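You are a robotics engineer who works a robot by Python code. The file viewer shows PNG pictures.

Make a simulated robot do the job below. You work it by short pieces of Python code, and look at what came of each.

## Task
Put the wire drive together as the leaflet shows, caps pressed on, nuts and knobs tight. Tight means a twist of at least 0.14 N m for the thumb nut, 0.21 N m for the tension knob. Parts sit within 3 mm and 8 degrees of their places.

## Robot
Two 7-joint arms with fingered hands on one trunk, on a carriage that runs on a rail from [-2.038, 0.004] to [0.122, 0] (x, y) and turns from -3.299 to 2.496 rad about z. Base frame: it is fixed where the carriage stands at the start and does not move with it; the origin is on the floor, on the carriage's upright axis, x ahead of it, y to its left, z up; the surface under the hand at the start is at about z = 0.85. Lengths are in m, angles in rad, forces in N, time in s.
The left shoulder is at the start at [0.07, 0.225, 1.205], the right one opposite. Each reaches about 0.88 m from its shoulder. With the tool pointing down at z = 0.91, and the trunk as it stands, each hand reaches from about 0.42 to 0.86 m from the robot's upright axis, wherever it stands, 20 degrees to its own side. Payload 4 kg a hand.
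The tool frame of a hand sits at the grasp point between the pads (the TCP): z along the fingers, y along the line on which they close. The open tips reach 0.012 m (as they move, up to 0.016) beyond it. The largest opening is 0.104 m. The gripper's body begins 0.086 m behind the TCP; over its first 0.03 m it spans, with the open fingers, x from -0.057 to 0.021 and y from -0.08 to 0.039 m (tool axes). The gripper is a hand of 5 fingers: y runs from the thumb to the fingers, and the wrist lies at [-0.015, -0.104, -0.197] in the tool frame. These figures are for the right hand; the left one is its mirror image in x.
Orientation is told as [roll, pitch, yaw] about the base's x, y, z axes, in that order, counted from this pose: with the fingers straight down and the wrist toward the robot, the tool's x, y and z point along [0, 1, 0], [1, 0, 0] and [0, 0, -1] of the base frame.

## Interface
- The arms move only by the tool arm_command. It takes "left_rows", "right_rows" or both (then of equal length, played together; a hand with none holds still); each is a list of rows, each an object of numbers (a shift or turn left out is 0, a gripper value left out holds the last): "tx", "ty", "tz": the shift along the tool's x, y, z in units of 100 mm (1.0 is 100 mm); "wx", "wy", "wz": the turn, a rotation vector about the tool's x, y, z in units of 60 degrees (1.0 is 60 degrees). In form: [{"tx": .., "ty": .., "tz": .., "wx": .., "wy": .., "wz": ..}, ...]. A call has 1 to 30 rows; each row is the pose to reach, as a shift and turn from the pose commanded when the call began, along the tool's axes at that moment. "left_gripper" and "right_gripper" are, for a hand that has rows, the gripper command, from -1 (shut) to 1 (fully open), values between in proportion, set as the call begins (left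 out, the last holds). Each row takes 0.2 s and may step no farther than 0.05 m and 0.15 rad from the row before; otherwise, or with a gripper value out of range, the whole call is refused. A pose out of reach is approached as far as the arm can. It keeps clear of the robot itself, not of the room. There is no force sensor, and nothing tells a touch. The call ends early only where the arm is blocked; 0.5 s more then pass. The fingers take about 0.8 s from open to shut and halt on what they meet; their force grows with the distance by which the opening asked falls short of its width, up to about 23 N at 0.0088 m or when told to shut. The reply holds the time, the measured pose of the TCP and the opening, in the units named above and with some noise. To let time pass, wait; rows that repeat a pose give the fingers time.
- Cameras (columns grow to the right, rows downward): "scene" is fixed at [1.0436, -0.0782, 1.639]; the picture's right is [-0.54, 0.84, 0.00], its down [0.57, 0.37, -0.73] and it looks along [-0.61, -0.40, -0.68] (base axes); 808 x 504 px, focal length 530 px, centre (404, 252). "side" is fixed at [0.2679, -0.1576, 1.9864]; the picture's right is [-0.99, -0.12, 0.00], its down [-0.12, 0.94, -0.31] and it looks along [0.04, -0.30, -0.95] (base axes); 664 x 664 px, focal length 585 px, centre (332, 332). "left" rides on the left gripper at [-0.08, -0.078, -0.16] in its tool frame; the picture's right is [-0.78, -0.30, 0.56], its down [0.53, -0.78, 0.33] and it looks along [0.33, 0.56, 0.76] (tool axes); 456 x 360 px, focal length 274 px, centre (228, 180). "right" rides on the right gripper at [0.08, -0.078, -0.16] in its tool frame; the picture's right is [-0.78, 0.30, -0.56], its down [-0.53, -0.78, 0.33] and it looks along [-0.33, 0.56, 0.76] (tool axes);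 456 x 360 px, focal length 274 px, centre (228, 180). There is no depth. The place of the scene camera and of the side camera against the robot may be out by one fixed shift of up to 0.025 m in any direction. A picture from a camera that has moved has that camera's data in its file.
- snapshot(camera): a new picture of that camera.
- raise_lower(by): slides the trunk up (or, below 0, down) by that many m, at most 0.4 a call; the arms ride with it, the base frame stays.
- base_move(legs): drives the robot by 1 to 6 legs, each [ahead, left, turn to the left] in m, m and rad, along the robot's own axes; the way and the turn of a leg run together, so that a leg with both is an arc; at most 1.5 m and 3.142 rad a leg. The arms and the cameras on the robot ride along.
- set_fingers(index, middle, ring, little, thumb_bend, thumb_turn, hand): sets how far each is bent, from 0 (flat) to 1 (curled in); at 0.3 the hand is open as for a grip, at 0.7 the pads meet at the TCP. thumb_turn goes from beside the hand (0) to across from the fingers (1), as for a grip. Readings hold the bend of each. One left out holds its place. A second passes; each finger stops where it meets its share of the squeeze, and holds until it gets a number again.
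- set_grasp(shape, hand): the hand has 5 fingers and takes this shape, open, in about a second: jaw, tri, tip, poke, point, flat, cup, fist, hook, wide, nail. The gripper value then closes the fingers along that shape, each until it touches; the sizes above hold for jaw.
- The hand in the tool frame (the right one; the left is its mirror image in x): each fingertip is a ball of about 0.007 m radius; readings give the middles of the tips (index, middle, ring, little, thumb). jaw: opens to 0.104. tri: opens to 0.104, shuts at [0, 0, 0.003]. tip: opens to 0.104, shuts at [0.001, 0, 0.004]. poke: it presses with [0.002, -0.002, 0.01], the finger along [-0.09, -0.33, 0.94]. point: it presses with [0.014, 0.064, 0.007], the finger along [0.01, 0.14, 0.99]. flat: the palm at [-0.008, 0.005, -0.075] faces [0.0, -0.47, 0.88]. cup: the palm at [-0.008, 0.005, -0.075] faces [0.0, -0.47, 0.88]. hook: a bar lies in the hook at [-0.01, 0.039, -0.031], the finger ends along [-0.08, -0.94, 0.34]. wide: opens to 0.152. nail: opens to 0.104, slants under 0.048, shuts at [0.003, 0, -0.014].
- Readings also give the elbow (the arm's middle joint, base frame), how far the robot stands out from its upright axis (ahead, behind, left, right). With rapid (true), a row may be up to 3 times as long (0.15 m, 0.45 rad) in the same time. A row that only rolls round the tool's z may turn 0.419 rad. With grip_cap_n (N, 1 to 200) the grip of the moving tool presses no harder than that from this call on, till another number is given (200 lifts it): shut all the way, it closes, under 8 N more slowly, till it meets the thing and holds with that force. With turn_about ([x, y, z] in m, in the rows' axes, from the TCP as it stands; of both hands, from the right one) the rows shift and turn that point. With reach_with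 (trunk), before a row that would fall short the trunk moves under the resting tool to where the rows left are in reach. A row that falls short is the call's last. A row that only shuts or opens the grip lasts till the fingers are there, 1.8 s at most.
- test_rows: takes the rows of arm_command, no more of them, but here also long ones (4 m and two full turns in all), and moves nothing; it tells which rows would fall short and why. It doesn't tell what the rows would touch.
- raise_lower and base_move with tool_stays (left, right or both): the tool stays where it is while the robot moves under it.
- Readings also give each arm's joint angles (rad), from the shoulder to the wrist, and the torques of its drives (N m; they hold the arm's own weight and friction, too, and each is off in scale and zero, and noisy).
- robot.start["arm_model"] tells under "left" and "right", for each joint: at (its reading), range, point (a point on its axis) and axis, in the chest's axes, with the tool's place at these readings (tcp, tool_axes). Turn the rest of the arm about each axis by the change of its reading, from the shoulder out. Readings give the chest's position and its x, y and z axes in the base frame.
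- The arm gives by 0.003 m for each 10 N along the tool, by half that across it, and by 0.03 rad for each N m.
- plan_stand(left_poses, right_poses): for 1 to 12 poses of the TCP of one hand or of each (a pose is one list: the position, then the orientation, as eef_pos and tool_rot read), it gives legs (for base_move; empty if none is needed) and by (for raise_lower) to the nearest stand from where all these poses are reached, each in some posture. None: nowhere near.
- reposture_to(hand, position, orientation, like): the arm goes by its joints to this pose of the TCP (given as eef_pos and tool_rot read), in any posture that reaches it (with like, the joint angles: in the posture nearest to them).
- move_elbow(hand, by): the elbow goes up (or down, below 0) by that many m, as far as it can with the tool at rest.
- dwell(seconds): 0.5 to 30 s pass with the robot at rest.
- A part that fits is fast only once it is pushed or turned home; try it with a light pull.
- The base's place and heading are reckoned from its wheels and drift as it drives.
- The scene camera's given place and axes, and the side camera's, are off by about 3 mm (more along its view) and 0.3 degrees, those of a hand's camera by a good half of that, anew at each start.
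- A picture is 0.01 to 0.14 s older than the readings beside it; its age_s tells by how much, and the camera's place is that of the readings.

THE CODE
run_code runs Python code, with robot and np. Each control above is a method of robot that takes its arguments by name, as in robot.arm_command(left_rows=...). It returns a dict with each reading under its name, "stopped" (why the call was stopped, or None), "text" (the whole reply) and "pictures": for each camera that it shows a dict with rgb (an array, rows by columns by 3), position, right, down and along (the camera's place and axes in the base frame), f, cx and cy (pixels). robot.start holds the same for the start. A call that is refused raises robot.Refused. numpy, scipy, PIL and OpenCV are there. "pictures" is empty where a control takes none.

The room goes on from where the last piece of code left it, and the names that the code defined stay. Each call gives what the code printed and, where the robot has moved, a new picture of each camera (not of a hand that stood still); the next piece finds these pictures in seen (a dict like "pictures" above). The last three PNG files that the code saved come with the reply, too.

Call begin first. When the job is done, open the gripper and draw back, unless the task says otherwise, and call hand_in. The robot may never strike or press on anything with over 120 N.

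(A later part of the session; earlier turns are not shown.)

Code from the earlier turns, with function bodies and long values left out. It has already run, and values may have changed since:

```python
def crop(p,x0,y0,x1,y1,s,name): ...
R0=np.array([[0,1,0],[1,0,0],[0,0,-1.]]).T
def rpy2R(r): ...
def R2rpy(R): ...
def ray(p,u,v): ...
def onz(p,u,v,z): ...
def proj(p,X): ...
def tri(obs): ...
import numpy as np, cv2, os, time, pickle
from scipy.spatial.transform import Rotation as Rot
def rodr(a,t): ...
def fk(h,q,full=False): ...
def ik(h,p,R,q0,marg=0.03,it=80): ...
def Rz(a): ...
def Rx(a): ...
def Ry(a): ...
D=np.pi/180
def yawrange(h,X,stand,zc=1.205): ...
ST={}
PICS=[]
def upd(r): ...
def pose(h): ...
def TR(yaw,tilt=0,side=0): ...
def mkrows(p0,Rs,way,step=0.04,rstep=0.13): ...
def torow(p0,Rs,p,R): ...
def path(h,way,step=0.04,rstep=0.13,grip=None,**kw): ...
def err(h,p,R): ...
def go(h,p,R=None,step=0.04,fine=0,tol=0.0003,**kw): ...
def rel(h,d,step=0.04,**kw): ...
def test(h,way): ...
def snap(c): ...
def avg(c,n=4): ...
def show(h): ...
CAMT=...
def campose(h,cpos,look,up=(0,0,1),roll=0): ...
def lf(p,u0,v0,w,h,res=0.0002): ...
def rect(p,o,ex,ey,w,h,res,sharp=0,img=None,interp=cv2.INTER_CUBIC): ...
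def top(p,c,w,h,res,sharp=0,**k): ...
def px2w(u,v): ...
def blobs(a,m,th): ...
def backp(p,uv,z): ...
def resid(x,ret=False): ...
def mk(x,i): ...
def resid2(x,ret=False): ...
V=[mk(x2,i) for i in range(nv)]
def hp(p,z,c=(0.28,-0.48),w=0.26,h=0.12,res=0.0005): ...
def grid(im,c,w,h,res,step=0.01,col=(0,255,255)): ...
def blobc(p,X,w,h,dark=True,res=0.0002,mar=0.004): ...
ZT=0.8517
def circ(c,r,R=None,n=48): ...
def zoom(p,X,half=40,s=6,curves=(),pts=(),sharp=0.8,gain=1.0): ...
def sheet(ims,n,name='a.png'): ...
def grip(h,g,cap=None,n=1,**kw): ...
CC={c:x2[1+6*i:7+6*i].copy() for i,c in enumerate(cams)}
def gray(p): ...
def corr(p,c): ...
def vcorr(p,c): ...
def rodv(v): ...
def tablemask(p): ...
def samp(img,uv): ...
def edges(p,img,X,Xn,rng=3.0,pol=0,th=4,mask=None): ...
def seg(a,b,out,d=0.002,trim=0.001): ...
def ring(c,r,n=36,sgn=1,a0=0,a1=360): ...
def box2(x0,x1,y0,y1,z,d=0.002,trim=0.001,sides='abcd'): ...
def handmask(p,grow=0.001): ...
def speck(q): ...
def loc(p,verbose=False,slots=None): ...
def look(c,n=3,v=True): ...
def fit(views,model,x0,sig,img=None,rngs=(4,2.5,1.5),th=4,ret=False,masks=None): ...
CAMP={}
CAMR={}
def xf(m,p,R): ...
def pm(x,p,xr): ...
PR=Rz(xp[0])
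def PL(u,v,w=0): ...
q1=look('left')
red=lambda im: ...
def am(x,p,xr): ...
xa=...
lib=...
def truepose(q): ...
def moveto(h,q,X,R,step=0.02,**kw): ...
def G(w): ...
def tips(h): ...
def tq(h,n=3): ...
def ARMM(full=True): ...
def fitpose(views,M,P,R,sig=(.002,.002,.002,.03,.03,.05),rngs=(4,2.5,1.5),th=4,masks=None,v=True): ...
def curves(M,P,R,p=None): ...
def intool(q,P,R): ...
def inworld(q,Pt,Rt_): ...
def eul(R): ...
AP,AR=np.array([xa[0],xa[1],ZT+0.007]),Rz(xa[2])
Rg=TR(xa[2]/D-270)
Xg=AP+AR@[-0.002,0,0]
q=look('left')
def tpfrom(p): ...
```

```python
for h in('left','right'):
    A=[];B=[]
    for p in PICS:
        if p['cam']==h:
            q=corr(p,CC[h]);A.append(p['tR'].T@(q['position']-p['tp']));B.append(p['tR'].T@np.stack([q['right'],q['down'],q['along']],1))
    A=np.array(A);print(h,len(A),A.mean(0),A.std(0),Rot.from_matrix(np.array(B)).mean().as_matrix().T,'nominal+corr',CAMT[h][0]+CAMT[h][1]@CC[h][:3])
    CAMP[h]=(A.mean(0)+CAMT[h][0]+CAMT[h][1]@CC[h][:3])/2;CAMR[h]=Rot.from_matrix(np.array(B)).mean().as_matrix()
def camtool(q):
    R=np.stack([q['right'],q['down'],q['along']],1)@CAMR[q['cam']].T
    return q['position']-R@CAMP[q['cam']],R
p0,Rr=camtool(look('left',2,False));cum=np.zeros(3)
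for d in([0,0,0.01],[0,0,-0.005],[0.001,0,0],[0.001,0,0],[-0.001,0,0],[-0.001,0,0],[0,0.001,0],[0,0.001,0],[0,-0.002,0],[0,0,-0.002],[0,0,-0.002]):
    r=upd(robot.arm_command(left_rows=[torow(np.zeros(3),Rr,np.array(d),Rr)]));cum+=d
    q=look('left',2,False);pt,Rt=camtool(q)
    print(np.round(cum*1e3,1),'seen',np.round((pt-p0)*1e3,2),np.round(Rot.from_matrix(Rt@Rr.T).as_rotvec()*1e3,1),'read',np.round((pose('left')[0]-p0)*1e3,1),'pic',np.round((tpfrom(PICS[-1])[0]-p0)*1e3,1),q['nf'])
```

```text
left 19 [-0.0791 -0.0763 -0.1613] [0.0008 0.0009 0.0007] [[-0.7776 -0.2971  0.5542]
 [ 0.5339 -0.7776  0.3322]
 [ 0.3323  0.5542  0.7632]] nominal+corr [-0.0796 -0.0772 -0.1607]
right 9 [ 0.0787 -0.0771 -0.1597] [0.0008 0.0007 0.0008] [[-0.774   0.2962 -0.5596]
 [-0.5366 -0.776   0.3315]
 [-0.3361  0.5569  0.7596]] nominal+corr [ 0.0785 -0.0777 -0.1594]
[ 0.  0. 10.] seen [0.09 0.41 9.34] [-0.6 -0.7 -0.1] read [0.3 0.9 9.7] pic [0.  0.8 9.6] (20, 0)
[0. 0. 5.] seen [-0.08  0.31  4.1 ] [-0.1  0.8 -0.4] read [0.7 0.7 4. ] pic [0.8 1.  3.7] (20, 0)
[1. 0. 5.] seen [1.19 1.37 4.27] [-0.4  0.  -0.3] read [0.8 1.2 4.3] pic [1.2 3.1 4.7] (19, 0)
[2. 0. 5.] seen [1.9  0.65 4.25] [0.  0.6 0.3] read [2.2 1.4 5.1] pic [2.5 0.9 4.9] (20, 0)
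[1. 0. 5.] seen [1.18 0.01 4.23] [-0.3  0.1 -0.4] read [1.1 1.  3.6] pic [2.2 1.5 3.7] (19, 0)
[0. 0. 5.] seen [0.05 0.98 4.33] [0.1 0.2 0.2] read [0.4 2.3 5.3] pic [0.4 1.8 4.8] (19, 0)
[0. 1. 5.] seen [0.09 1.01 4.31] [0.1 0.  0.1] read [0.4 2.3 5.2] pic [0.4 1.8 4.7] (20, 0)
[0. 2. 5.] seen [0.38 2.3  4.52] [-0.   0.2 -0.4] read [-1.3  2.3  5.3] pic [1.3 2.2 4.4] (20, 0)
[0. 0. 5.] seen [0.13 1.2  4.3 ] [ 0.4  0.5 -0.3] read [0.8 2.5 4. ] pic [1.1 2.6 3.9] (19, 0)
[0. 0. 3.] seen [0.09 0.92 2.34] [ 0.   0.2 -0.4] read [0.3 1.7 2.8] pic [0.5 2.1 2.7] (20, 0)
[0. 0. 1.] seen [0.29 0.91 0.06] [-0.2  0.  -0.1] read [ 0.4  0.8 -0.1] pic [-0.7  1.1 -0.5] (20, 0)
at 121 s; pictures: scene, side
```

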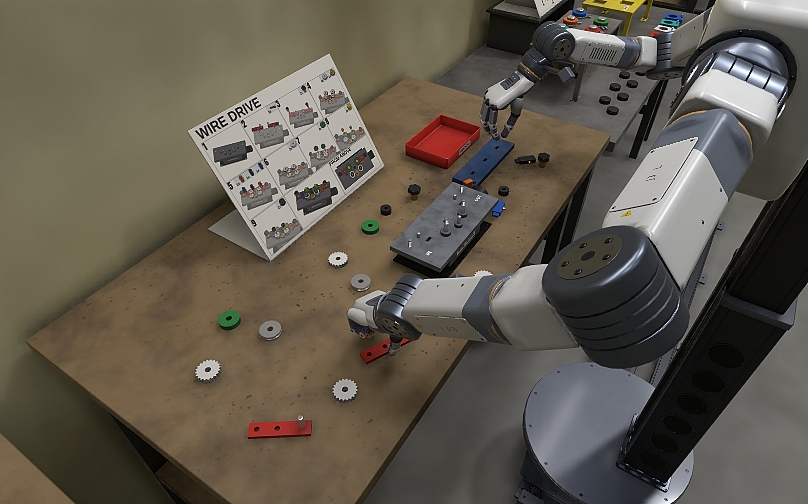

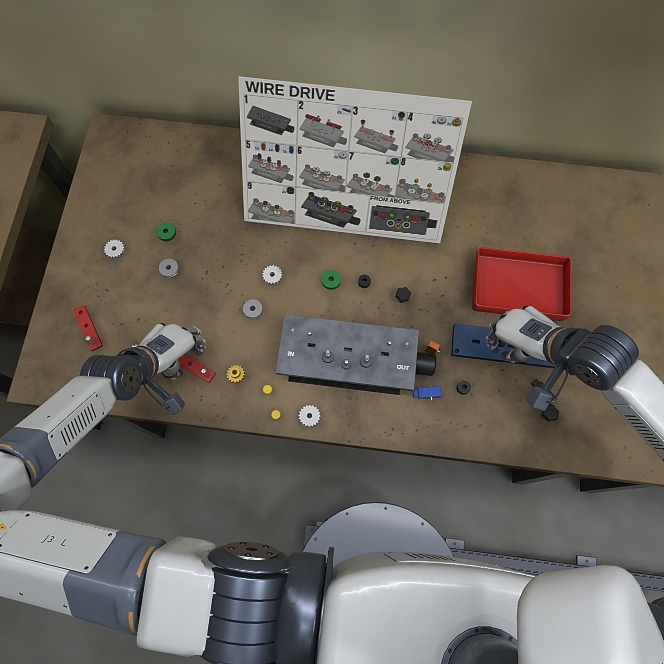

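```python
lib=r'''
def camtool(q):
    R=np.stack([q['right'],q['down'],q['along']],1)@CAMR[q['cam']].T
    U,_,Vt=np.linalg.svd(R);R=U@Vt
    return q['position']-R@CAMP[q['cam']],R
truepose=camtool
if 'CMD' not in globals(): CMD={}
def sync(h,q=None): CMD[h]=pose(h) if q is None else camtool(q)
def path(h,way,step=0.04,rstep=0.13,grip=None,**kw):
    p0,Rs=CMD[h]
    rows=mkrows(p0,Rs,way,step,rstep)
    while rows:
        part,rows=rows[:30],rows[30:]
        a={h+'_rows':[torow(p0,Rs,*x) for x in part]}
        if grip is not None:a[h+'_gripper']=float(grip)
        r=upd(robot.arm_command(**a,**kw))
        if r['stopped']:
            sync(h);raise RuntimeError('STOPPED '+str(r['stopped'])+' at '+str(ST[h+'_eef_pos']))
        p0,Rs=part[-1];CMD[h]=(p0,Rs)
    e,w=err(h,p0,Rs)
    if np.linalg.norm(e)>0.005 or np.linalg.norm(w)>0.025: print('off by',e,w)
    return r
def go(h,p,R=None,step=0.04,**kw):
    return path(h,[(np.array(p,float),CMD[h][1] if R is None else R)],step,**kw)
def rel(h,d,step=0.04,**kw):
    p,R=CMD[h];return path(h,[(p+np.array(d,float),R)],step,**kw)
def test(h,way):
    p0,Rs=CMD[h]
    return robot.test_rows(**{h+'_rows':[torow(p0,Rs,np.asarray(w[0],float),w[1]) for w in way]})['text']
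def look(c,n=3,v=True,s=False):
    q=loc(avg(c,n),False)
    if c in CMD:
        pt,Rt=camtool(q);q['tp_true'],q['tR_true']=pt,Rt
        if v:print('look',c,q['nf'],'TCP',np.round(pt*1e3,1),'-cmd mm',np.round((pt-CMD[c][0])*1e3,1),'mrad',np.round(Rot.from_matrix(Rt@CMD[c][1].T).as_rotvec()*1e3,1),'w',ST[c+'_gripper_width'])
        if s:sync(c,q)
    return q
def servo(h,X,R,tol=0.0004,n=3,v=False):
    for i in range(n+1):
        q=look(h,2,v,True);e=np.asarray(X)-CMD[h][0]
        if i==n or (np.linalg.norm(e)<tol and np.linalg.norm(Rot.from_matrix(R@CMD[h][1].T).as_rotvec())<0.004):break
        go(h,X,R,0.01)
    print('servo',h,'left over mm',np.round(e*1e3,2),q['nf'])
    return q
'''
open('lib7.py','w').write(lib);exec(lib)
sync('right');sync('left',q)
servo('left',Xg+[0,0,0.008],Rg)
go('left',Xg,Rg,0.004);q=look('left')
grip('left',-1,cap=15);print(tips('left'))
qg=look('left')
P1,R1=fitpose(qg,ARMM(),AP,AR,sig=(.002,.002,.0005,.02,.02,.05))
sheet([zoom(qg,AP,(80,60),5,curves(ARMM(),P1,R1))],1)
```

```text
servo left left over mm [ 0.77 -0.08 -0.  ] (15, 0)
look left (19, 0) TCP [ 580.8 -420.3  863.8] -cmd mm [ 0.6 -0.4  0.6] mrad [-4.9  1.8 -2.5] w 0.0409
[[-8.6, 13.9, 3.7], [7.7, 14.2, 3.8], [25.1, -6.5, -56.9], [36.8, -8.0, -62.8], [0.3, -20.1, 3.1]]
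look left (19, 0) TCP [ 580.9 -420.5  864.1] -cmd mm [ 0.6 -0.5  0.9] mrad [-4.3  1.  -2.6] w 0.02
 fit n 67 med px 0.08 d mm [0.97 2.12 0.39] deg [-0.9 -0.5  1.1] sd [0.06 0.16 0.28] [0.6 0.5 0.3]
at 125 s; pictures: scene, left, side, a.png
```

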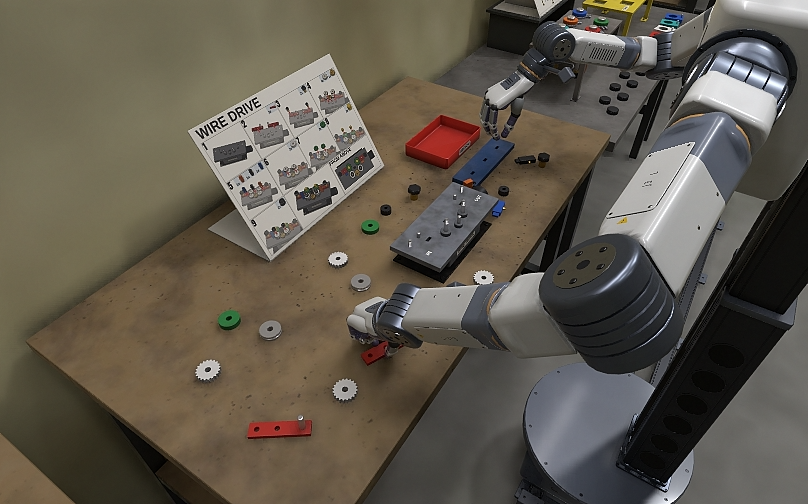

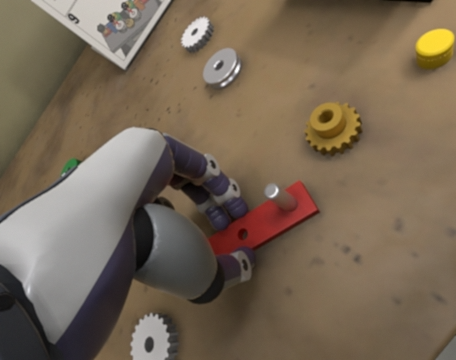

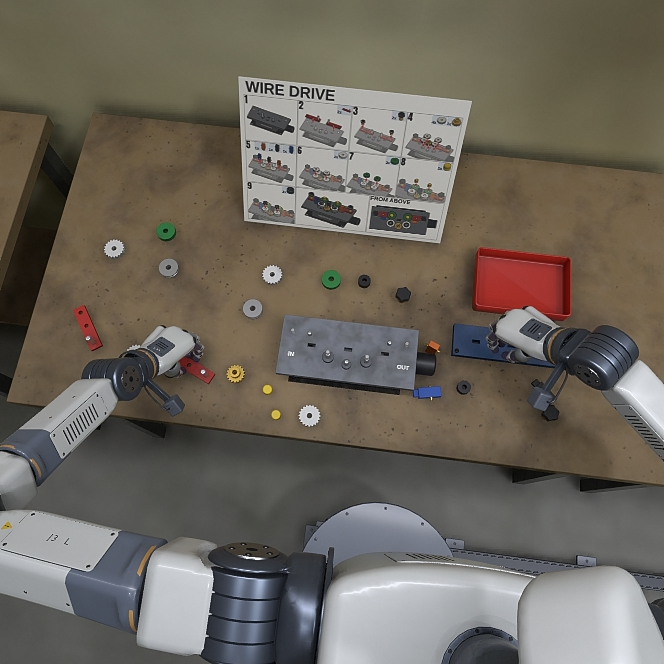

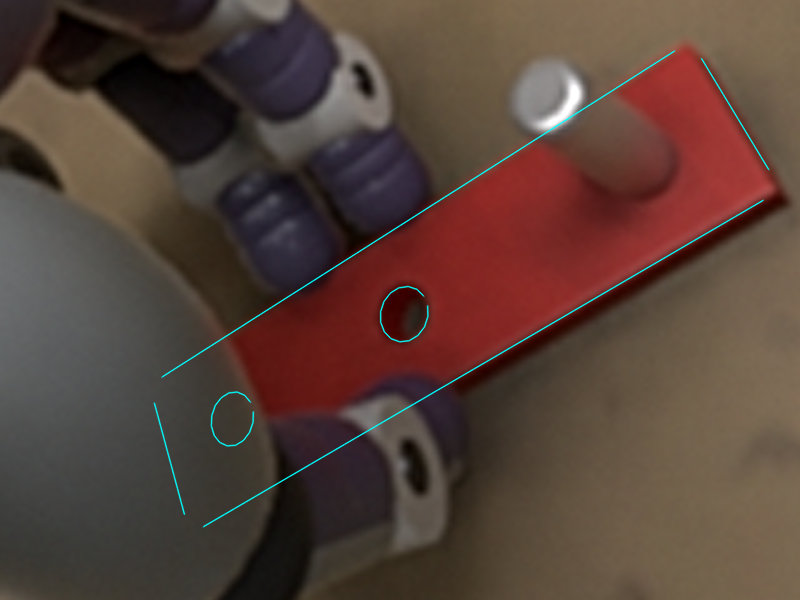

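```python
HT=intool(qg,P1,R1);print(HT[0],eul(R0.T@R0@HT[1]))
rel('left',[0,0,0.03],0.008)
q=look('left');P2,R2=fitpose(q,ARMM(),*inworld(q,*HT),sig=(.002,.002,.001,.05,.05,.05));print(tips('left'))
sheet([zoom(q,P2,(80,60),5,curves(ARMM(),P2,R2))],1)
```

```text
[-0.0028 -0.0025  0.005 ] [-179.6   -0.8  178.7]
look left (22, 0) TCP [ 581.1 -419.8  894.3] -cmd mm [0.8 0.2 1.1] mrad [ 2.3  4.7 -2.3] w 0.0
 fit n 3 med px 0.24 d mm [-0.43 -1.11  0.12] deg [0.6 0.8 2.4] sd [1.89 1.02 0.98] [2.8 2.8 2.6]
[[-9.1, 5.5, 4.1], [8.7, 3.6, 3.9], [24.7, -6.8, -54.2], [36.7, -7.8, -62.4], [0.0, -7.7, 3.1]]
at 127 s; pictures: scene, left, side, a.png
```

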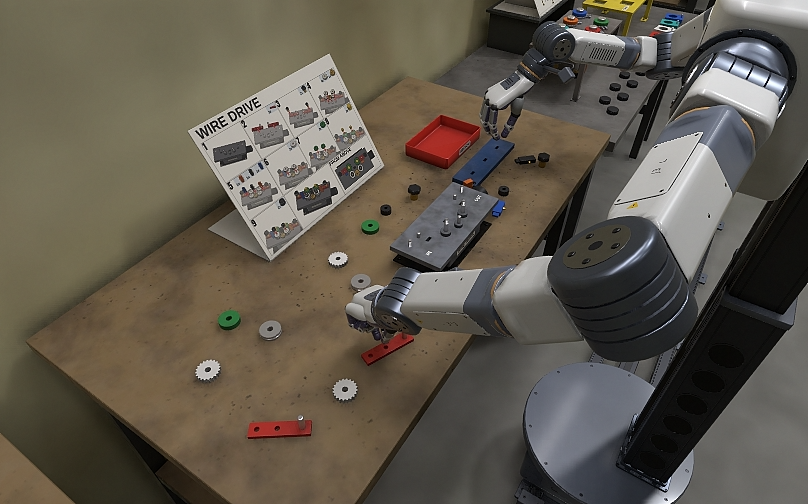

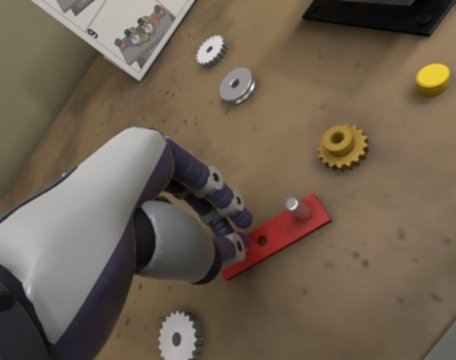

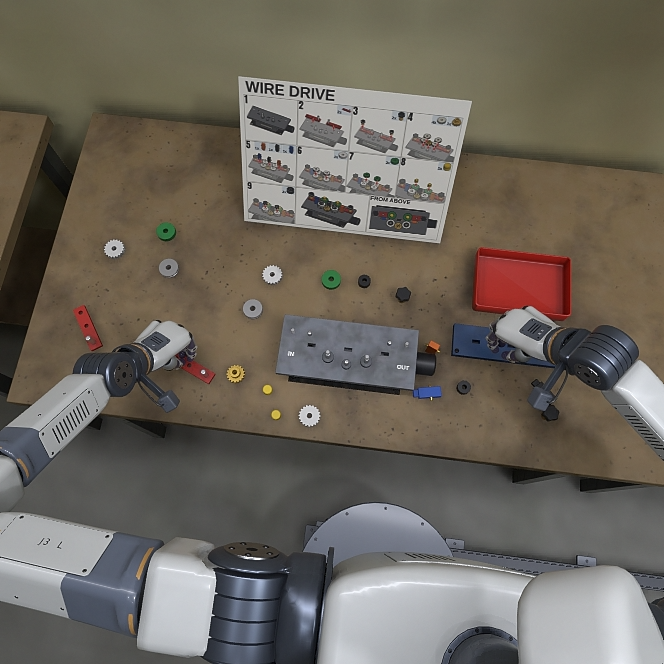

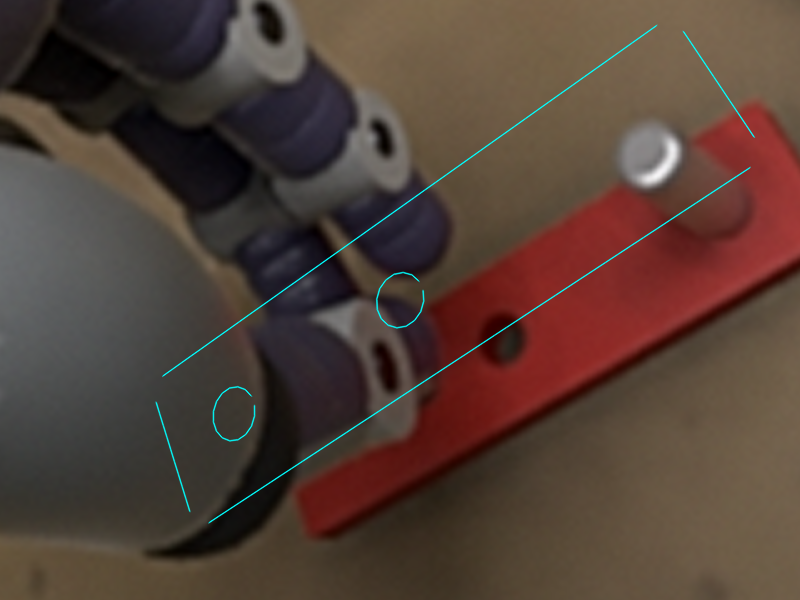

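```python
AP,AR=fitpose(q,ARMM(),P1*[1,1,0]+[0,0,ZT+0.007],Rz(xa[2]+1*D),sig=(.004,.004,.0001,.001,.001,.1),rngs=(6,4,2,1.5))
Rg=TR(eul(AR)[2]-270);Xg=AP+AR@[-0.002,0,0];Xg[2]=ZT+0.0115
sync('left',q);go('left',Xg+[0,0,0.02],Rg,grip=G(0.036));go('left',Xg+[0,0,0.003],Rg,0.008)
servo('left',Xg+[0,0,0.003],Rg,n=1)
for i in range(8):
    rel('left',[0,0,-0.001]);q=look('left',2);print('   ',np.round(CMD['left'][0][2]*1e3,1),[tips('left')[k] for k in(0,1,4)],ST['left_joint torques'])
    if camtool(q)[0][2]-CMD['left'][0][2]>0.002:break
```

```text
fit n 99 med px 0.24 d mm [-0.06  1.08  0.13] deg [-0.   0.   0.9] sd [0.05 0.05 0.1 ] [0.1 0.1 0.1]
servo left left over mm [-0.08  0.31  0.06] (22, 0)
look left (23, 0) TCP [ 581.2 -417.   865.2] -cmd mm [-0.1 -0.   0. ] mrad [-0.8 -0.  -0.1] w 0.036
    865.1 [[-8.7, 24.4, 3.7], [8.0, 24.6, 3.9], [-0.6, -26.0, 3.3]] [7.77, 14.75, 4.19, 0.61, 0.04, 0.6, 0.02]
look left (22, 0) TCP [ 581.2 -417.1  863.9] -cmd mm [-0.  -0.1 -0.3] mrad [-0.9  0.5 -0.3] w 0.036
    864.1 [[-8.7, 24.4, 3.7], [8.0, 24.6, 3.9], [-0.6, -26.0, 3.3]] [7.8, 14.84, 4.68, 0.69, 0.26, 0.45, 0.04]
look left (23, 0) TCP [ 581.2 -417.1  862.5] -cmd mm [-0.  -0.1 -0.7] mrad [-1.3 -0.7 -0.1] w 0.036
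    863.1 [[-8.7, 24.4, 3.7], [8.0, 24.6, 3.9], [-0.6, -26.0, 3.3]] [7.43, 14.96, 4.81, 1.0, 0.26, 0.48, 0.1]
look left (23, 0) TCP [ 581.3 -417.3  861.8] -cmd mm [-0.  -0.3 -0.3] mrad [-1.9 -0.5 -0.2] w 0.036
    862.1 [[-8.7, 24.4, 3.7], [8.0, 24.6, 3.9], [-0.6, -26.0, 3.3]] [7.35, 15.07, 3.97, 1.74, 0.14, 0.43, 0.04]
look left (24, 0) TCP [ 581.2 -417.2  861.8] -cmd mm [-0.  -0.2  0.7] mrad [-1.8 -0.8 -0.1] w 0.036
    861.1 [[-8.7, 24.4, 3.7], [8.0, 24.6, 3.9], [-0.6, -26.0, 3.3]] [6.78, 14.55, 4.41, 1.01, 0.12, 0.35, -0.04]
look left (21, 0) TCP [ 581.1 -417.2  861.8] -cmd mm [-0.1 -0.2  1.7] mrad [-1.  -1.9 -0.3] w 0.0366
    860.1 [[-8.7, 24.4, 3.7], [8.9, 25.5, 3.6], [-0.6, -26.0, 3.3]] [6.29, 12.9, 3.05, -0.01, -0.01, 0.14, 0.02]
look left (23, 0) TCP [ 581.3 -417.4  862.2] -cmd mm [ 0.  -0.4  3.1] mrad [ 2.6 -2.5  0.8] w 0.0347
    859.1 [[-8.7, 24.4, 3.7], [8.9, 25.5, 3.6], [-0.6, -26.0, 3.3]] [6.22, 12.31, 2.03, -0.13, -0.06, -0.02, -0.09]
at 131 s; pictures: scene, left, side
```

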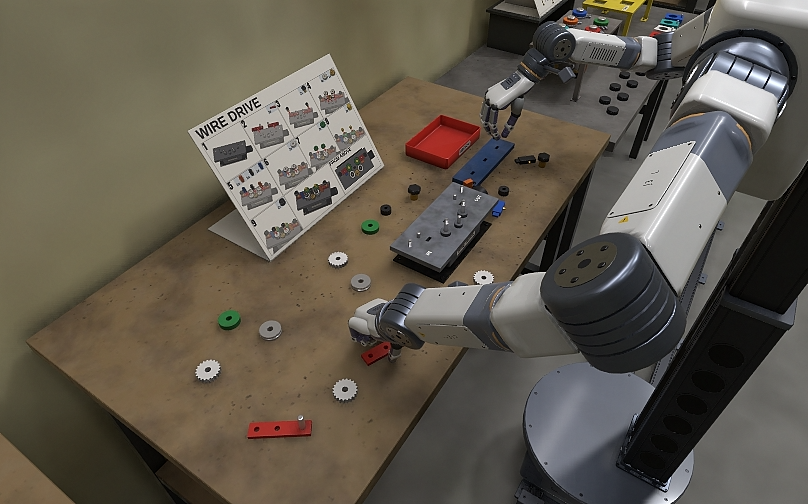

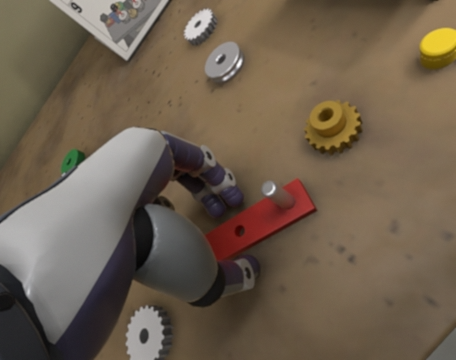

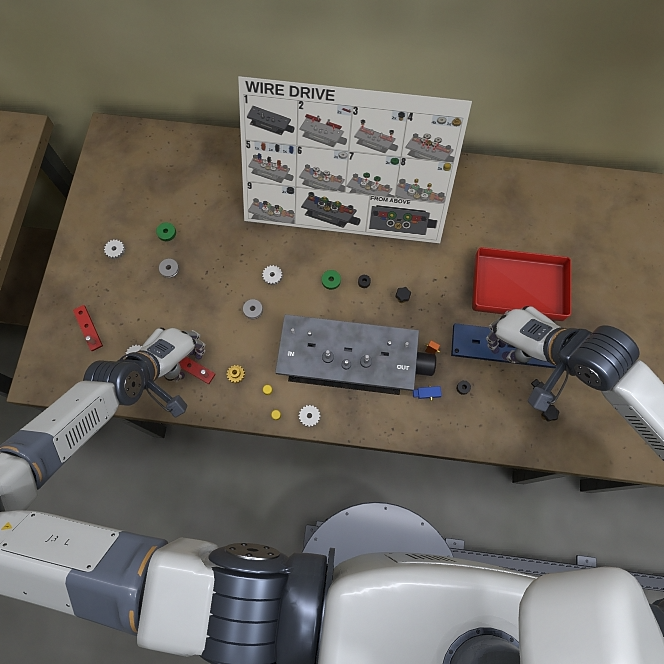

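```python
ZTOUCH={'left':0.8618}
p_,R_=CMD['left'];go('left',[p_[0],p_[1],0.8610],R_,0.005)
grip('left',-1,cap=10);print(tips('left'))
qg=look('left')
P1,R1=fitpose(qg,ARMM(),AP,AR,sig=(.002,.002,.0003,.01,.01,.05));HT=intool(qg,P1,R1)
rel('left',[0,0,0.012],0.004)
q=look('left');P2,R2=fitpose(q,ARMM(),*inworld(q,*HT),sig=(.002,.002,.001,.05,.05,.05));print(tips('left'))
sheet([zoom(qg,P1,(70,50),4,curves(ARMM(),P1,R1)),zoom(q,P2,(70,50),4,curves(ARMM(),P2,R2))],2)
```

```text
[[-9.5, 15.1, 4.6], [8.2, 12.4, 3.9], [24.7, -6.8, -54.2], [36.7, -7.8, -62.4], [0.2, -24.9, 3.9]]
look left (23, 0) TCP [ 580.9 -418.2  861.7] -cmd mm [-0.4 -1.2  0.7] mrad [-1.7 -1.3  0.6] w 0.0245
 fit n 67 med px 0.10 d mm [1.08 3.74 0.21] deg [-0.6 -0.1  3.5] sd [0.06 0.12 0.21] [0.4 0.4 0.2]
look left (23, 0) TCP [ 581.8 -417.1  872.1] -cmd mm [ 0.5 -0.1 -0.9] mrad [-0.7 -0.2  0.1] w 0.0111
 fit n 29 med px 0.12 d mm [ 1.53  5.04 -2.54] deg [-6.5  2.6 -3.8] sd [0.14 0.29 0.52] [1.9 1.2 0.5]
[[-8.8, 6.0, 3.1], [8.4, 5.6, 3.4], [24.2, -6.9, -61.1], [36.0, -8.3, -67.0], [1.0, -20.2, 3.3]]
at 134 s; pictures: scene, left, side, a.png
```

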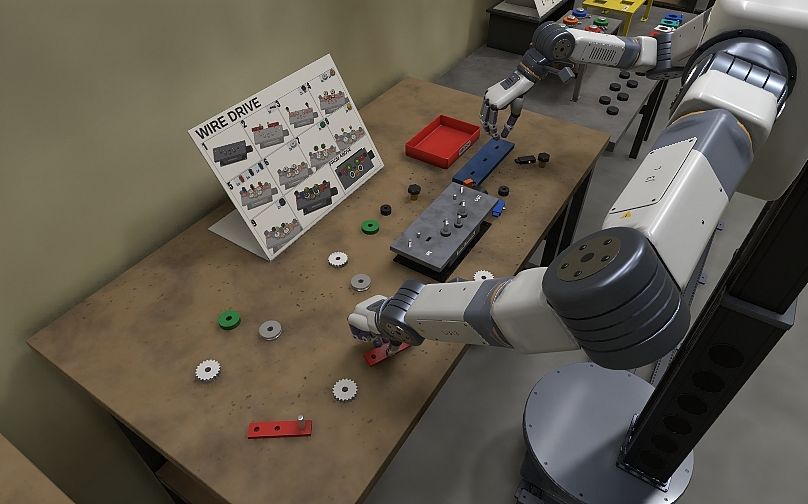

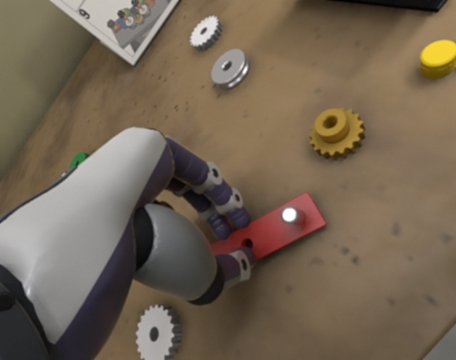

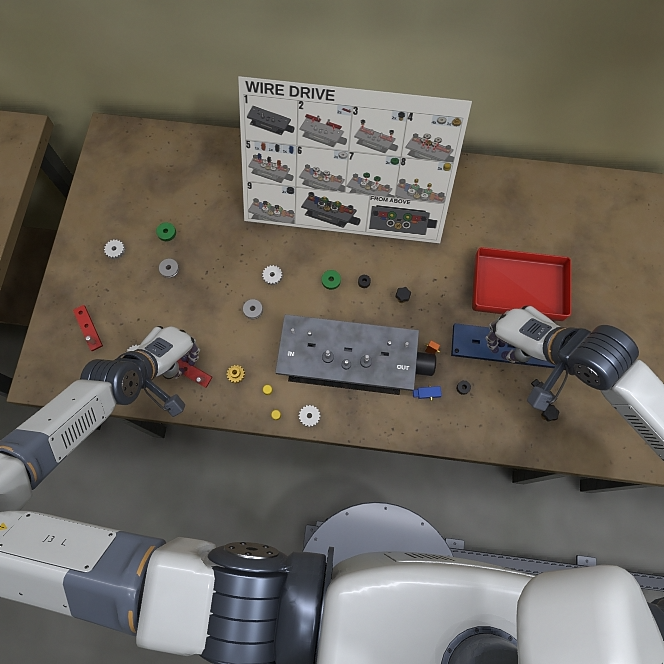

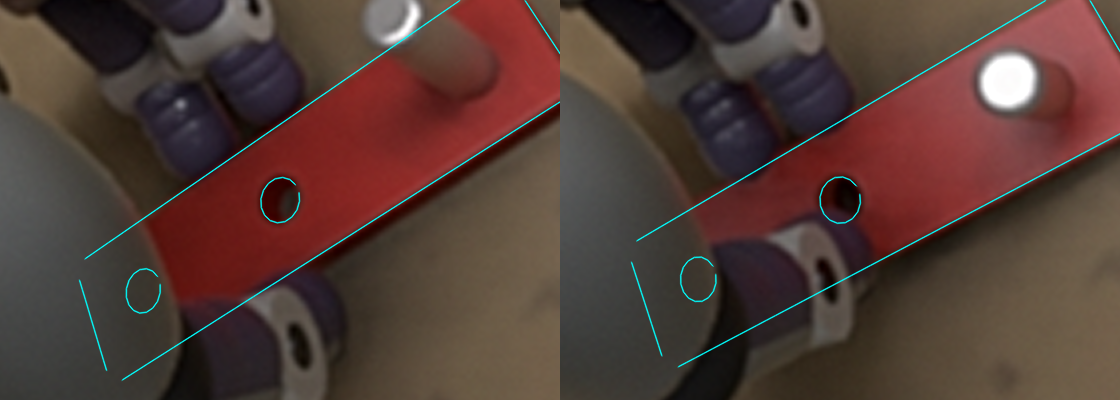

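```python
rel('left',[0,0,-0.004],0.002,grip=G(0.02));grip('left',G(0.042))
rel('left',[0,0,0.04],0.02)
upd(robot.set_grasp(shape='nail',hand='left'));grip('left',G(0.036));print(tips('left'))
q=look('left',s=True)
AP,AR=fitpose(q,ARMM(),P2*[1,1,0]+[0,0,ZT+0.007],Rz(eul(R2)[2]*D),sig=(.004,.004,.0001,.001,.001,.1),rngs=(8,5,3,1.5))
sc=avg('scene',4)
sheet([zoom(q,AP,(90,70),4,curves(ARMM(),AP,AR)),zoom(corr(sc,CC['scene']),CMD['left'][0],(36,28),10)],2)
```

```text
[[-1.6, 25.1, -13.9], [9.1, -4.1, -47.1], [25.2, -5.9, -54.5], [36.3, -8.1, -62.3], [-2.6, -24.9, -15.4]]
look left (14, 0) TCP [ 581.7 -417.2  907.7] -cmd mm [ 0.5 -0.2 -1.3] mrad [-2.  -1.3  0.1] w 0.0361
 fit n 97 med px 0.21 d mm [-0.14 -1.8   0.12] deg [-0.   0.  -1.7] sd [0.05 0.05 0.1 ] [0.1 0.1 0.1]
at 140 s; pictures: scene, left, side, a.png
```

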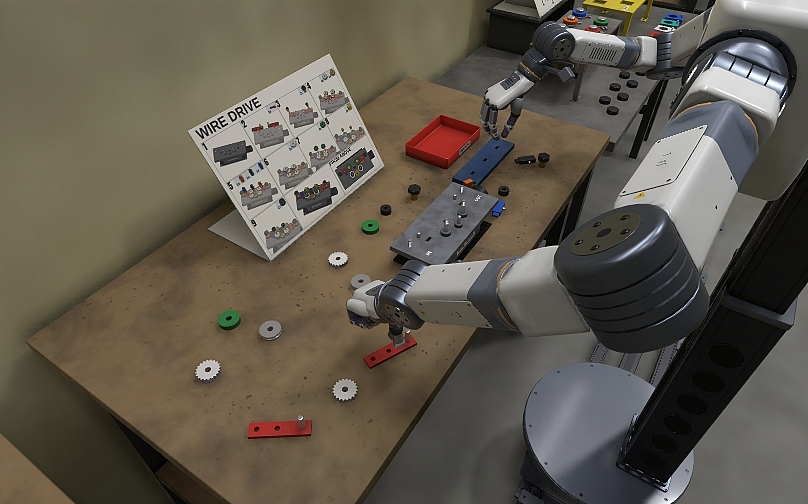

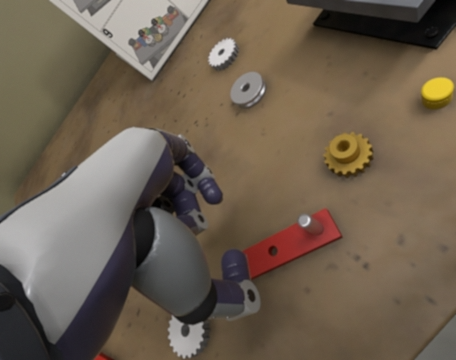

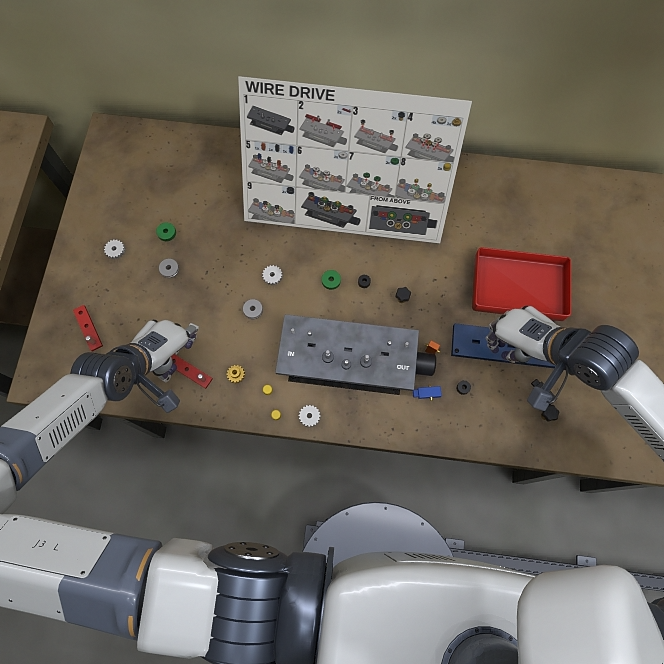

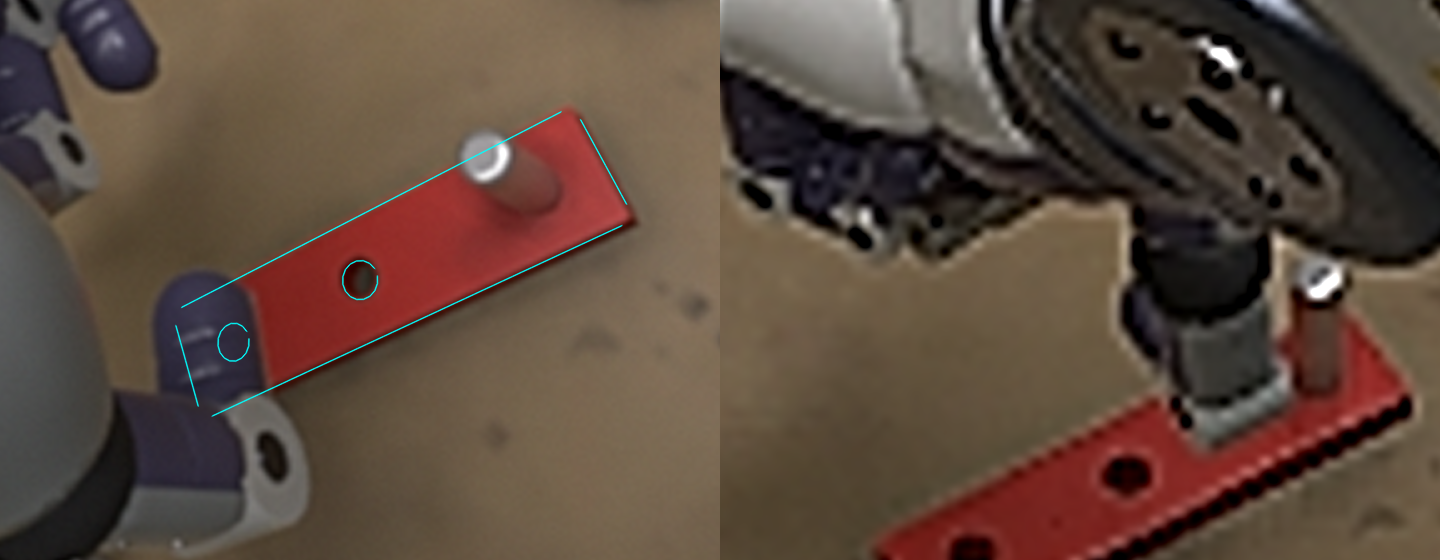

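```python
lib=r'''
def touchdown(h,zmin,step=0.001,lag=0.0012,v=False):
    """lower in small steps until the TCP seen by the camera lags the command"""
    zs=None
    while CMD[h][0][2]>zmin:
        rel(h,[0,0,-step]);q=look(h,2,v);z=camtool(q)[0][2]
        if z-CMD[h][0][2]>lag: print('touch at',round(z,4),'cmd',round(CMD[h][0][2],4));return q
    print('no touch down to',CMD[h][0][2]);return q
'''
open('lib8.py','w').write(lib);exec(lib)
Rg=TR(eul(AR)[2]-270);Xg=AP+AR@[0.009,0,0]-Rg@[-0.002,0,0];Xg[2]=ZT
go('left',Xg+[0,0,0.02],Rg);go('left',Xg+[0,0,0.002],Rg,0.008)
servo('left',Xg+[0,0,0.002],Rg,n=1)
q=touchdown('left',ZT-0.012,v=True);print(tips('left'))
sheet([zoom(q,AP,(90,70),4,curves(ARMM(),AP,AR))],1)
```

```text
servo left left over mm [0.71 0.69 0.3 ] (21, 0)
look left (22, 0) TCP [ 575.5 -405.8  852.8] -cmd mm [-0.1 -0.1  0.4] mrad [-0.4  0.7 -0.3] w 0.0361
look left (12, 0) TCP [ 575.7 -406.1  851.2] -cmd mm [ 0.1 -0.5 -0.2] mrad [-1.3 -0.  -0. ] w 0.0361
look left (20, 0) TCP [ 575.8 -405.7  850.5] -cmd mm [ 0.2 -0.1  0.1] mrad [0.4 0.3 0.2] w 0.0361
look left (21, 0) TCP [ 575.8 -405.8  850.3] -cmd mm [ 0.2 -0.1  0.9] mrad [-0.1  0.9  0.1] w 0.0361
look left (20, 0) TCP [ 575.9 -405.8  849.4] -cmd mm [ 0.2 -0.1  1. ] mrad [-0.1 -0.2  0.1] w 0.0361
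look left (20, 0) TCP [ 576.  -405.8  848.4] -cmd mm [ 0.4 -0.2  1. ] mrad [-0.2 -0.3 -0.2] w 0.0361
look left (21, 0) TCP [ 576.  -405.8  847.2] -cmd mm [ 0.4 -0.1  0.8] mrad [ 0.  -0.6 -0.5] w 0.0361
look left (21, 0) TCP [ 575.9 -405.8  846.1] -cmd mm [ 0.3 -0.2  0.7] mrad [ 0.1  0.1 -0.4] w 0.0361
look left (22, 0) TCP [ 575.8 -405.9  845. ] -cmd mm [ 0.2 -0.3  0.6] mrad [-0.   0.6 -0.4] w 0.0361
look left (20, 0) TCP [ 575.7 -405.9  844.1] -cmd mm [ 0.1 -0.2  0.7] mrad [ 0.2 -0.5 -0.3] w 0.0361
look left (20, 0) TCP [ 575.7 -406.2  843. ] -cmd mm [ 0.1 -0.5  0.6] mrad [-1.   0.3  0.2] w 0.0361
look left (24, 0) TCP [ 575.5 -406.8  842.8] -cmd mm [-0.1 -1.1  1.4] mrad [-2.9  0.6  0.8] w 0.0359
touch at 0.8428 cmd 0.8414
[[-1.8, 23.7, -14.0], [9.1, -4.1, -47.1], [25.2, -5.9, -54.5], [36.3, -8.1, -62.3], [-1.2, -25.8, -14.8]]
at 148 s; pictures: scene, left, side, a.png
```

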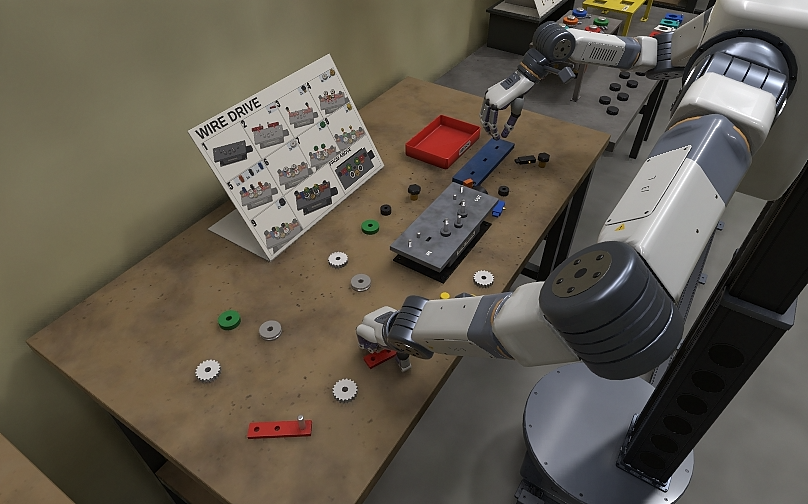

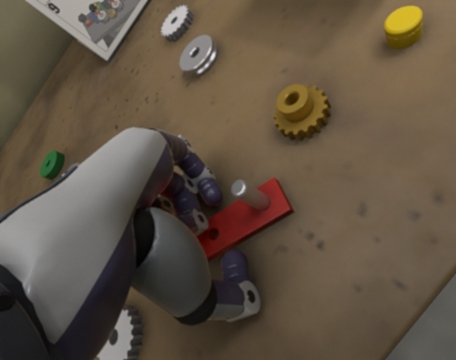

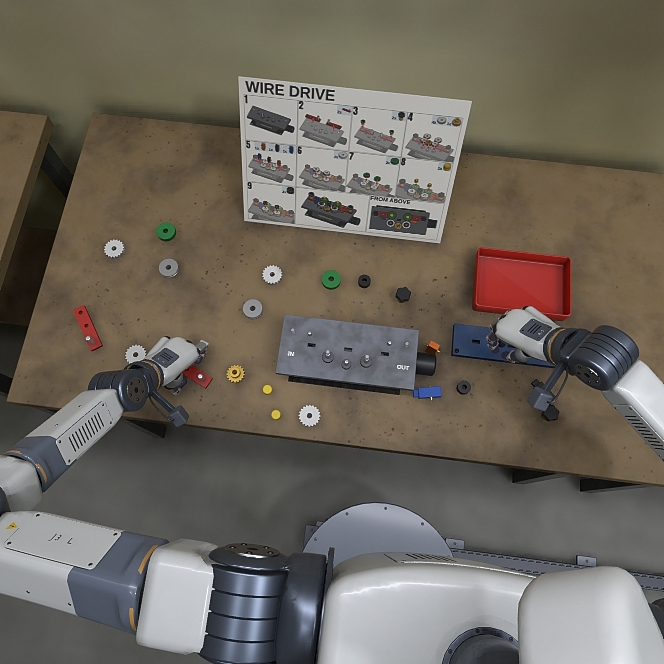

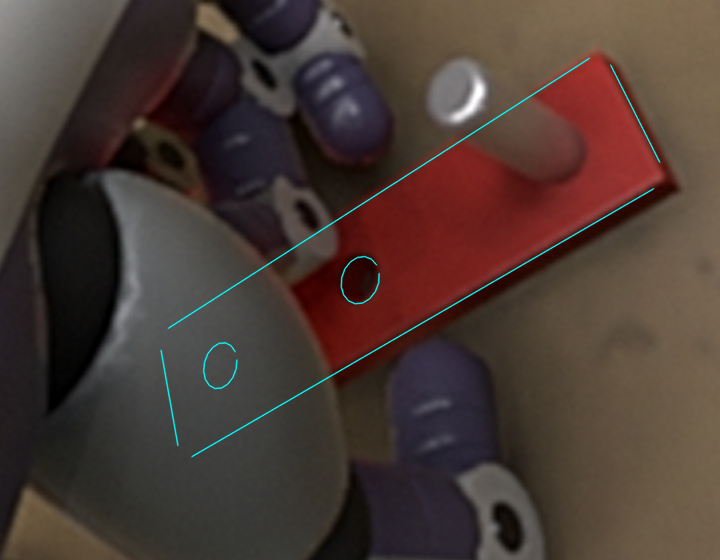

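```python
grip('left',-1,cap=5);print(tips('left'))
qg=look('left')
P1,R1=fitpose(qg,ARMM(),AP,AR,sig=(.002,.002,.001,.03,.03,.05));HT=intool(qg,P1,R1)
rel('left',[0,0,0.012],0.004)
q=look('left');P2,R2=fitpose(q,ARMM(),*inworld(q,*HT),sig=(.002,.002,.001,.05,.05,.05));print(tips('left'))
sheet([zoom(qg,P1,(80,60),4,curves(ARMM(),P1,R1)),zoom(q,P2,(80,60),4,curves(ARMM(),P2,R2))],2)
```

```text
[[-1.9, 16.9, -14.4], [9.1, -4.1, -47.1], [25.2, -5.9, -54.5], [36.3, -8.1, -62.3], [-2.5, -19.4, -14.7]]
look left (21, 0) TCP [ 575.3 -406.6  842.4] -cmd mm [-0.4 -0.9  1. ] mrad [-2.1  1.   0.4] w 0.025
 fit n 45 med px 0.06 d mm [-0.73 -1.09  0.31] deg [-0.3 -0.9  0.5] sd [0.12 0.32 0.53] [0.7 0.4 0.3]
look left (22, 0) TCP [ 576.2 -407.   853.2] -cmd mm [ 0.6 -1.3 -0.2] mrad [ 0.   0.7 -0.2] w 0.0189
 fit n 46 med px 0.05 d mm [-0.43 -0.03 -0.72] deg [-0.5 -2.   0.8] sd [0.1  0.28 0.45] [0.8 0.5 0.3]
[[-2.5, 16.3, -13.0], [9.8, -2.9, -55.4], [24.3, -7.6, -62.5], [36.0, -7.0, -67.5], [-2.1, -18.7, -14.9]]
at 150 s; pictures: scene, left, side, a.png
```

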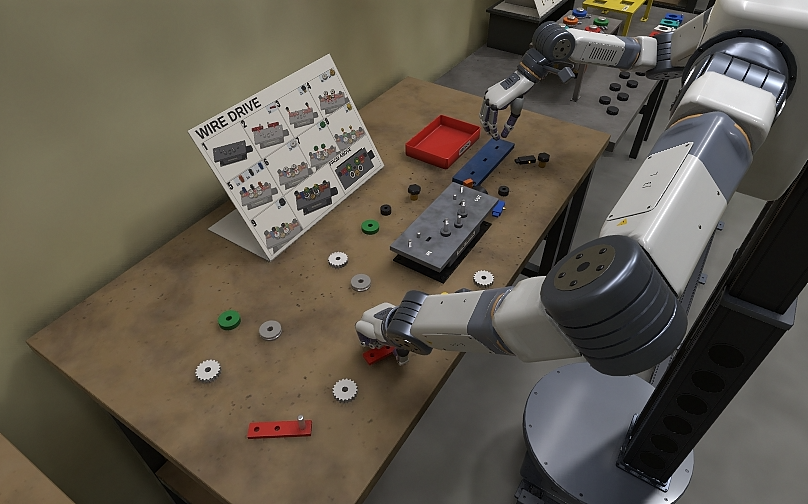

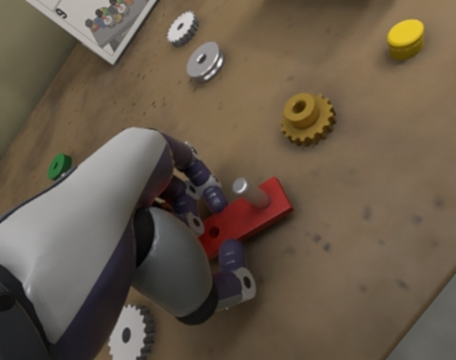

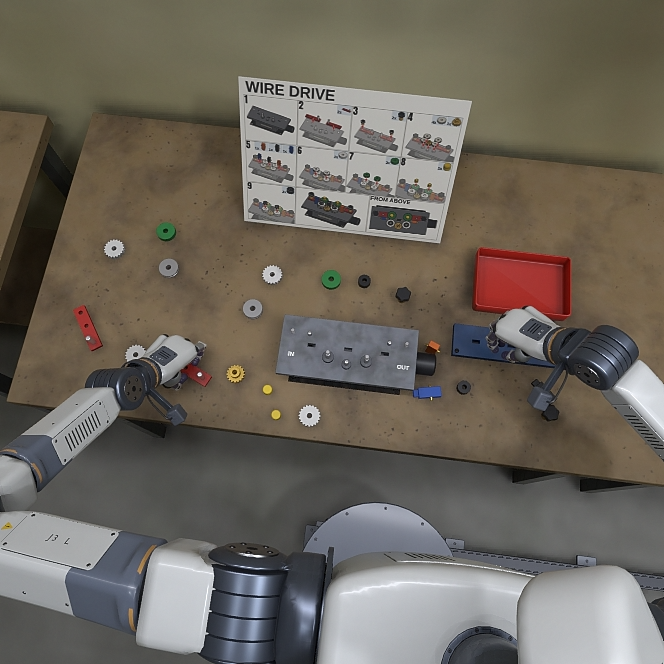

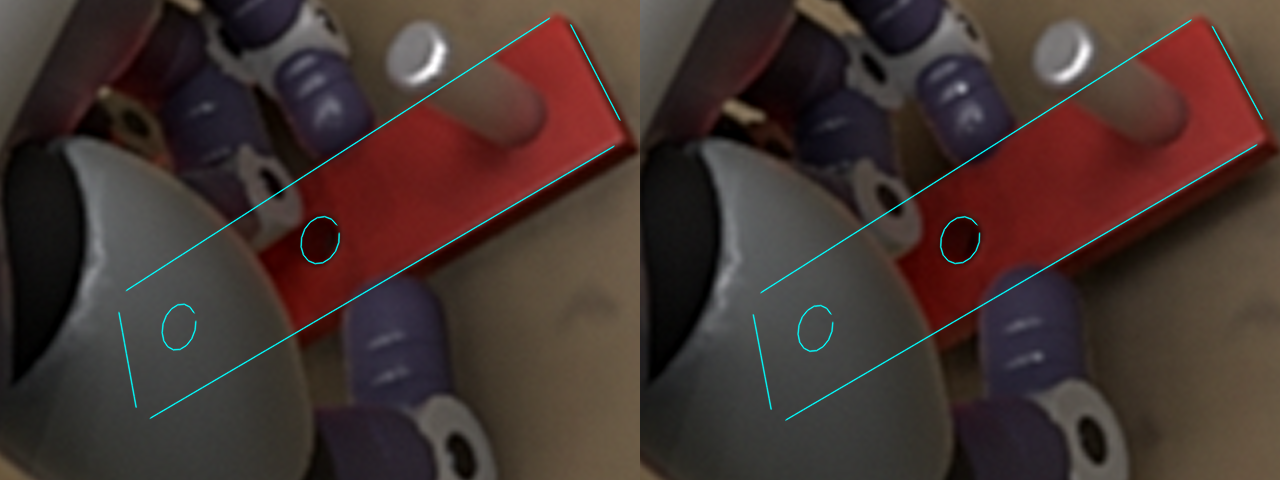

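```python
A0P,A0R=np.array([xa[0],xa[1],ZT+0.007]),Rz(xa[2])
def pm_(x,p,xr):
    return [(xf(ring((x[0],x[1],x[2]),x[3],24),A0P,A0R),1,lambda im:im[...,2])]
xx=fit([q1,V[13],V[7],V[12]],pm_,[0.0405,0,0.030,0.0045],[.002]*4,rngs=(2.5,1.5));print(xx,fit.info['med'])
AM2=ARMM()+[(ring(xx[:3],xx[3],24),1,lambda im:im[...,2])]
P1,R1=fitpose(qg,AM2,P1,R1,sig=(.002,.002,.0005,.03,.03,.05));print(P1,eul(R1))
P2,R2=fitpose(q,AM2,*inworld(q,*intool(qg,P1,R1)),sig=(.002,.002,.001,.05,.05,.05));print(P2,eul(R2))
HT=intool(q,P2,R2)
def toolfor(HT,P,R):
    Rt=R@HT[1].T;return np.asarray(P)-Rt@HT[0],Rt
TP1,TR1=PL(0.07565,-0.0203,0.007),PR@Rz(np.pi)
Xt,Rt=toolfor(HT,TP1,TR1);print(Xt,R2rpy(Rt)/D)
sync('left',q);p_,R_=CMD['left']
path('left',[([p_[0],p_[1],0.97],R_,0.02),([Xt[0],Xt[1],0.97],Rt,0.025),(Xt+[0,0,0.03],Rt,0.015)])
q=look('left',s=True);P2,R2=fitpose(q,AM2,*inworld(q,*HT),sig=(.002,.002,.001,.05,.05,.05));print(P2-TP1,eul(R2@TR1.T))
sheet([zoom(q,P2,(100,70),5,curves(AM2,P2,R2)+[(c,1) for c in curves(AM2,TP1,TR1)])],1)
```

```text
[0.0404 0.0001 0.0299 0.0039] 0.20412603178201383
 fit n 66 med px 0.16 d mm [-0.12  0.02 -0.12] deg [ 0.1  0.9 -0.4] sd [0.07 0.16 0.28] [0.2 0.2 0.1]
[ 0.5818 -0.409   0.859 ] [  0.3  -0.  155.3]
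 fit n 71 med px 0.18 d mm [-0.55  0.26 -0.28] deg [ 0.5 -1.1  0.2] sd [0.07 0.16 0.26] [0.2 0.1 0.1]
[ 0.5822 -0.4092  0.8695] [ -0.8   0.7 155.4]
[ 0.3408 -0.4922  0.9046] [ -0.9026  -0.9493 -90.3249]
look left (14, 83) TCP [ 338.9 -490.4  934.3] -cmd mm [-1.9  1.8 -0.3] mrad [ 3.6 -3.  -5.2] w 0.0186
 fit n 31 med px 0.09 d mm [-2.43  0.89 -1.82] deg [  2.    2.2 -12. ] sd [0.47 0.45 0.87] [1.1 1.  0.3]
[-0.0043  0.0026  0.0279] [  2.    2.2 -12.3]
at 154 s; pictures: scene, left, side, a.png
```

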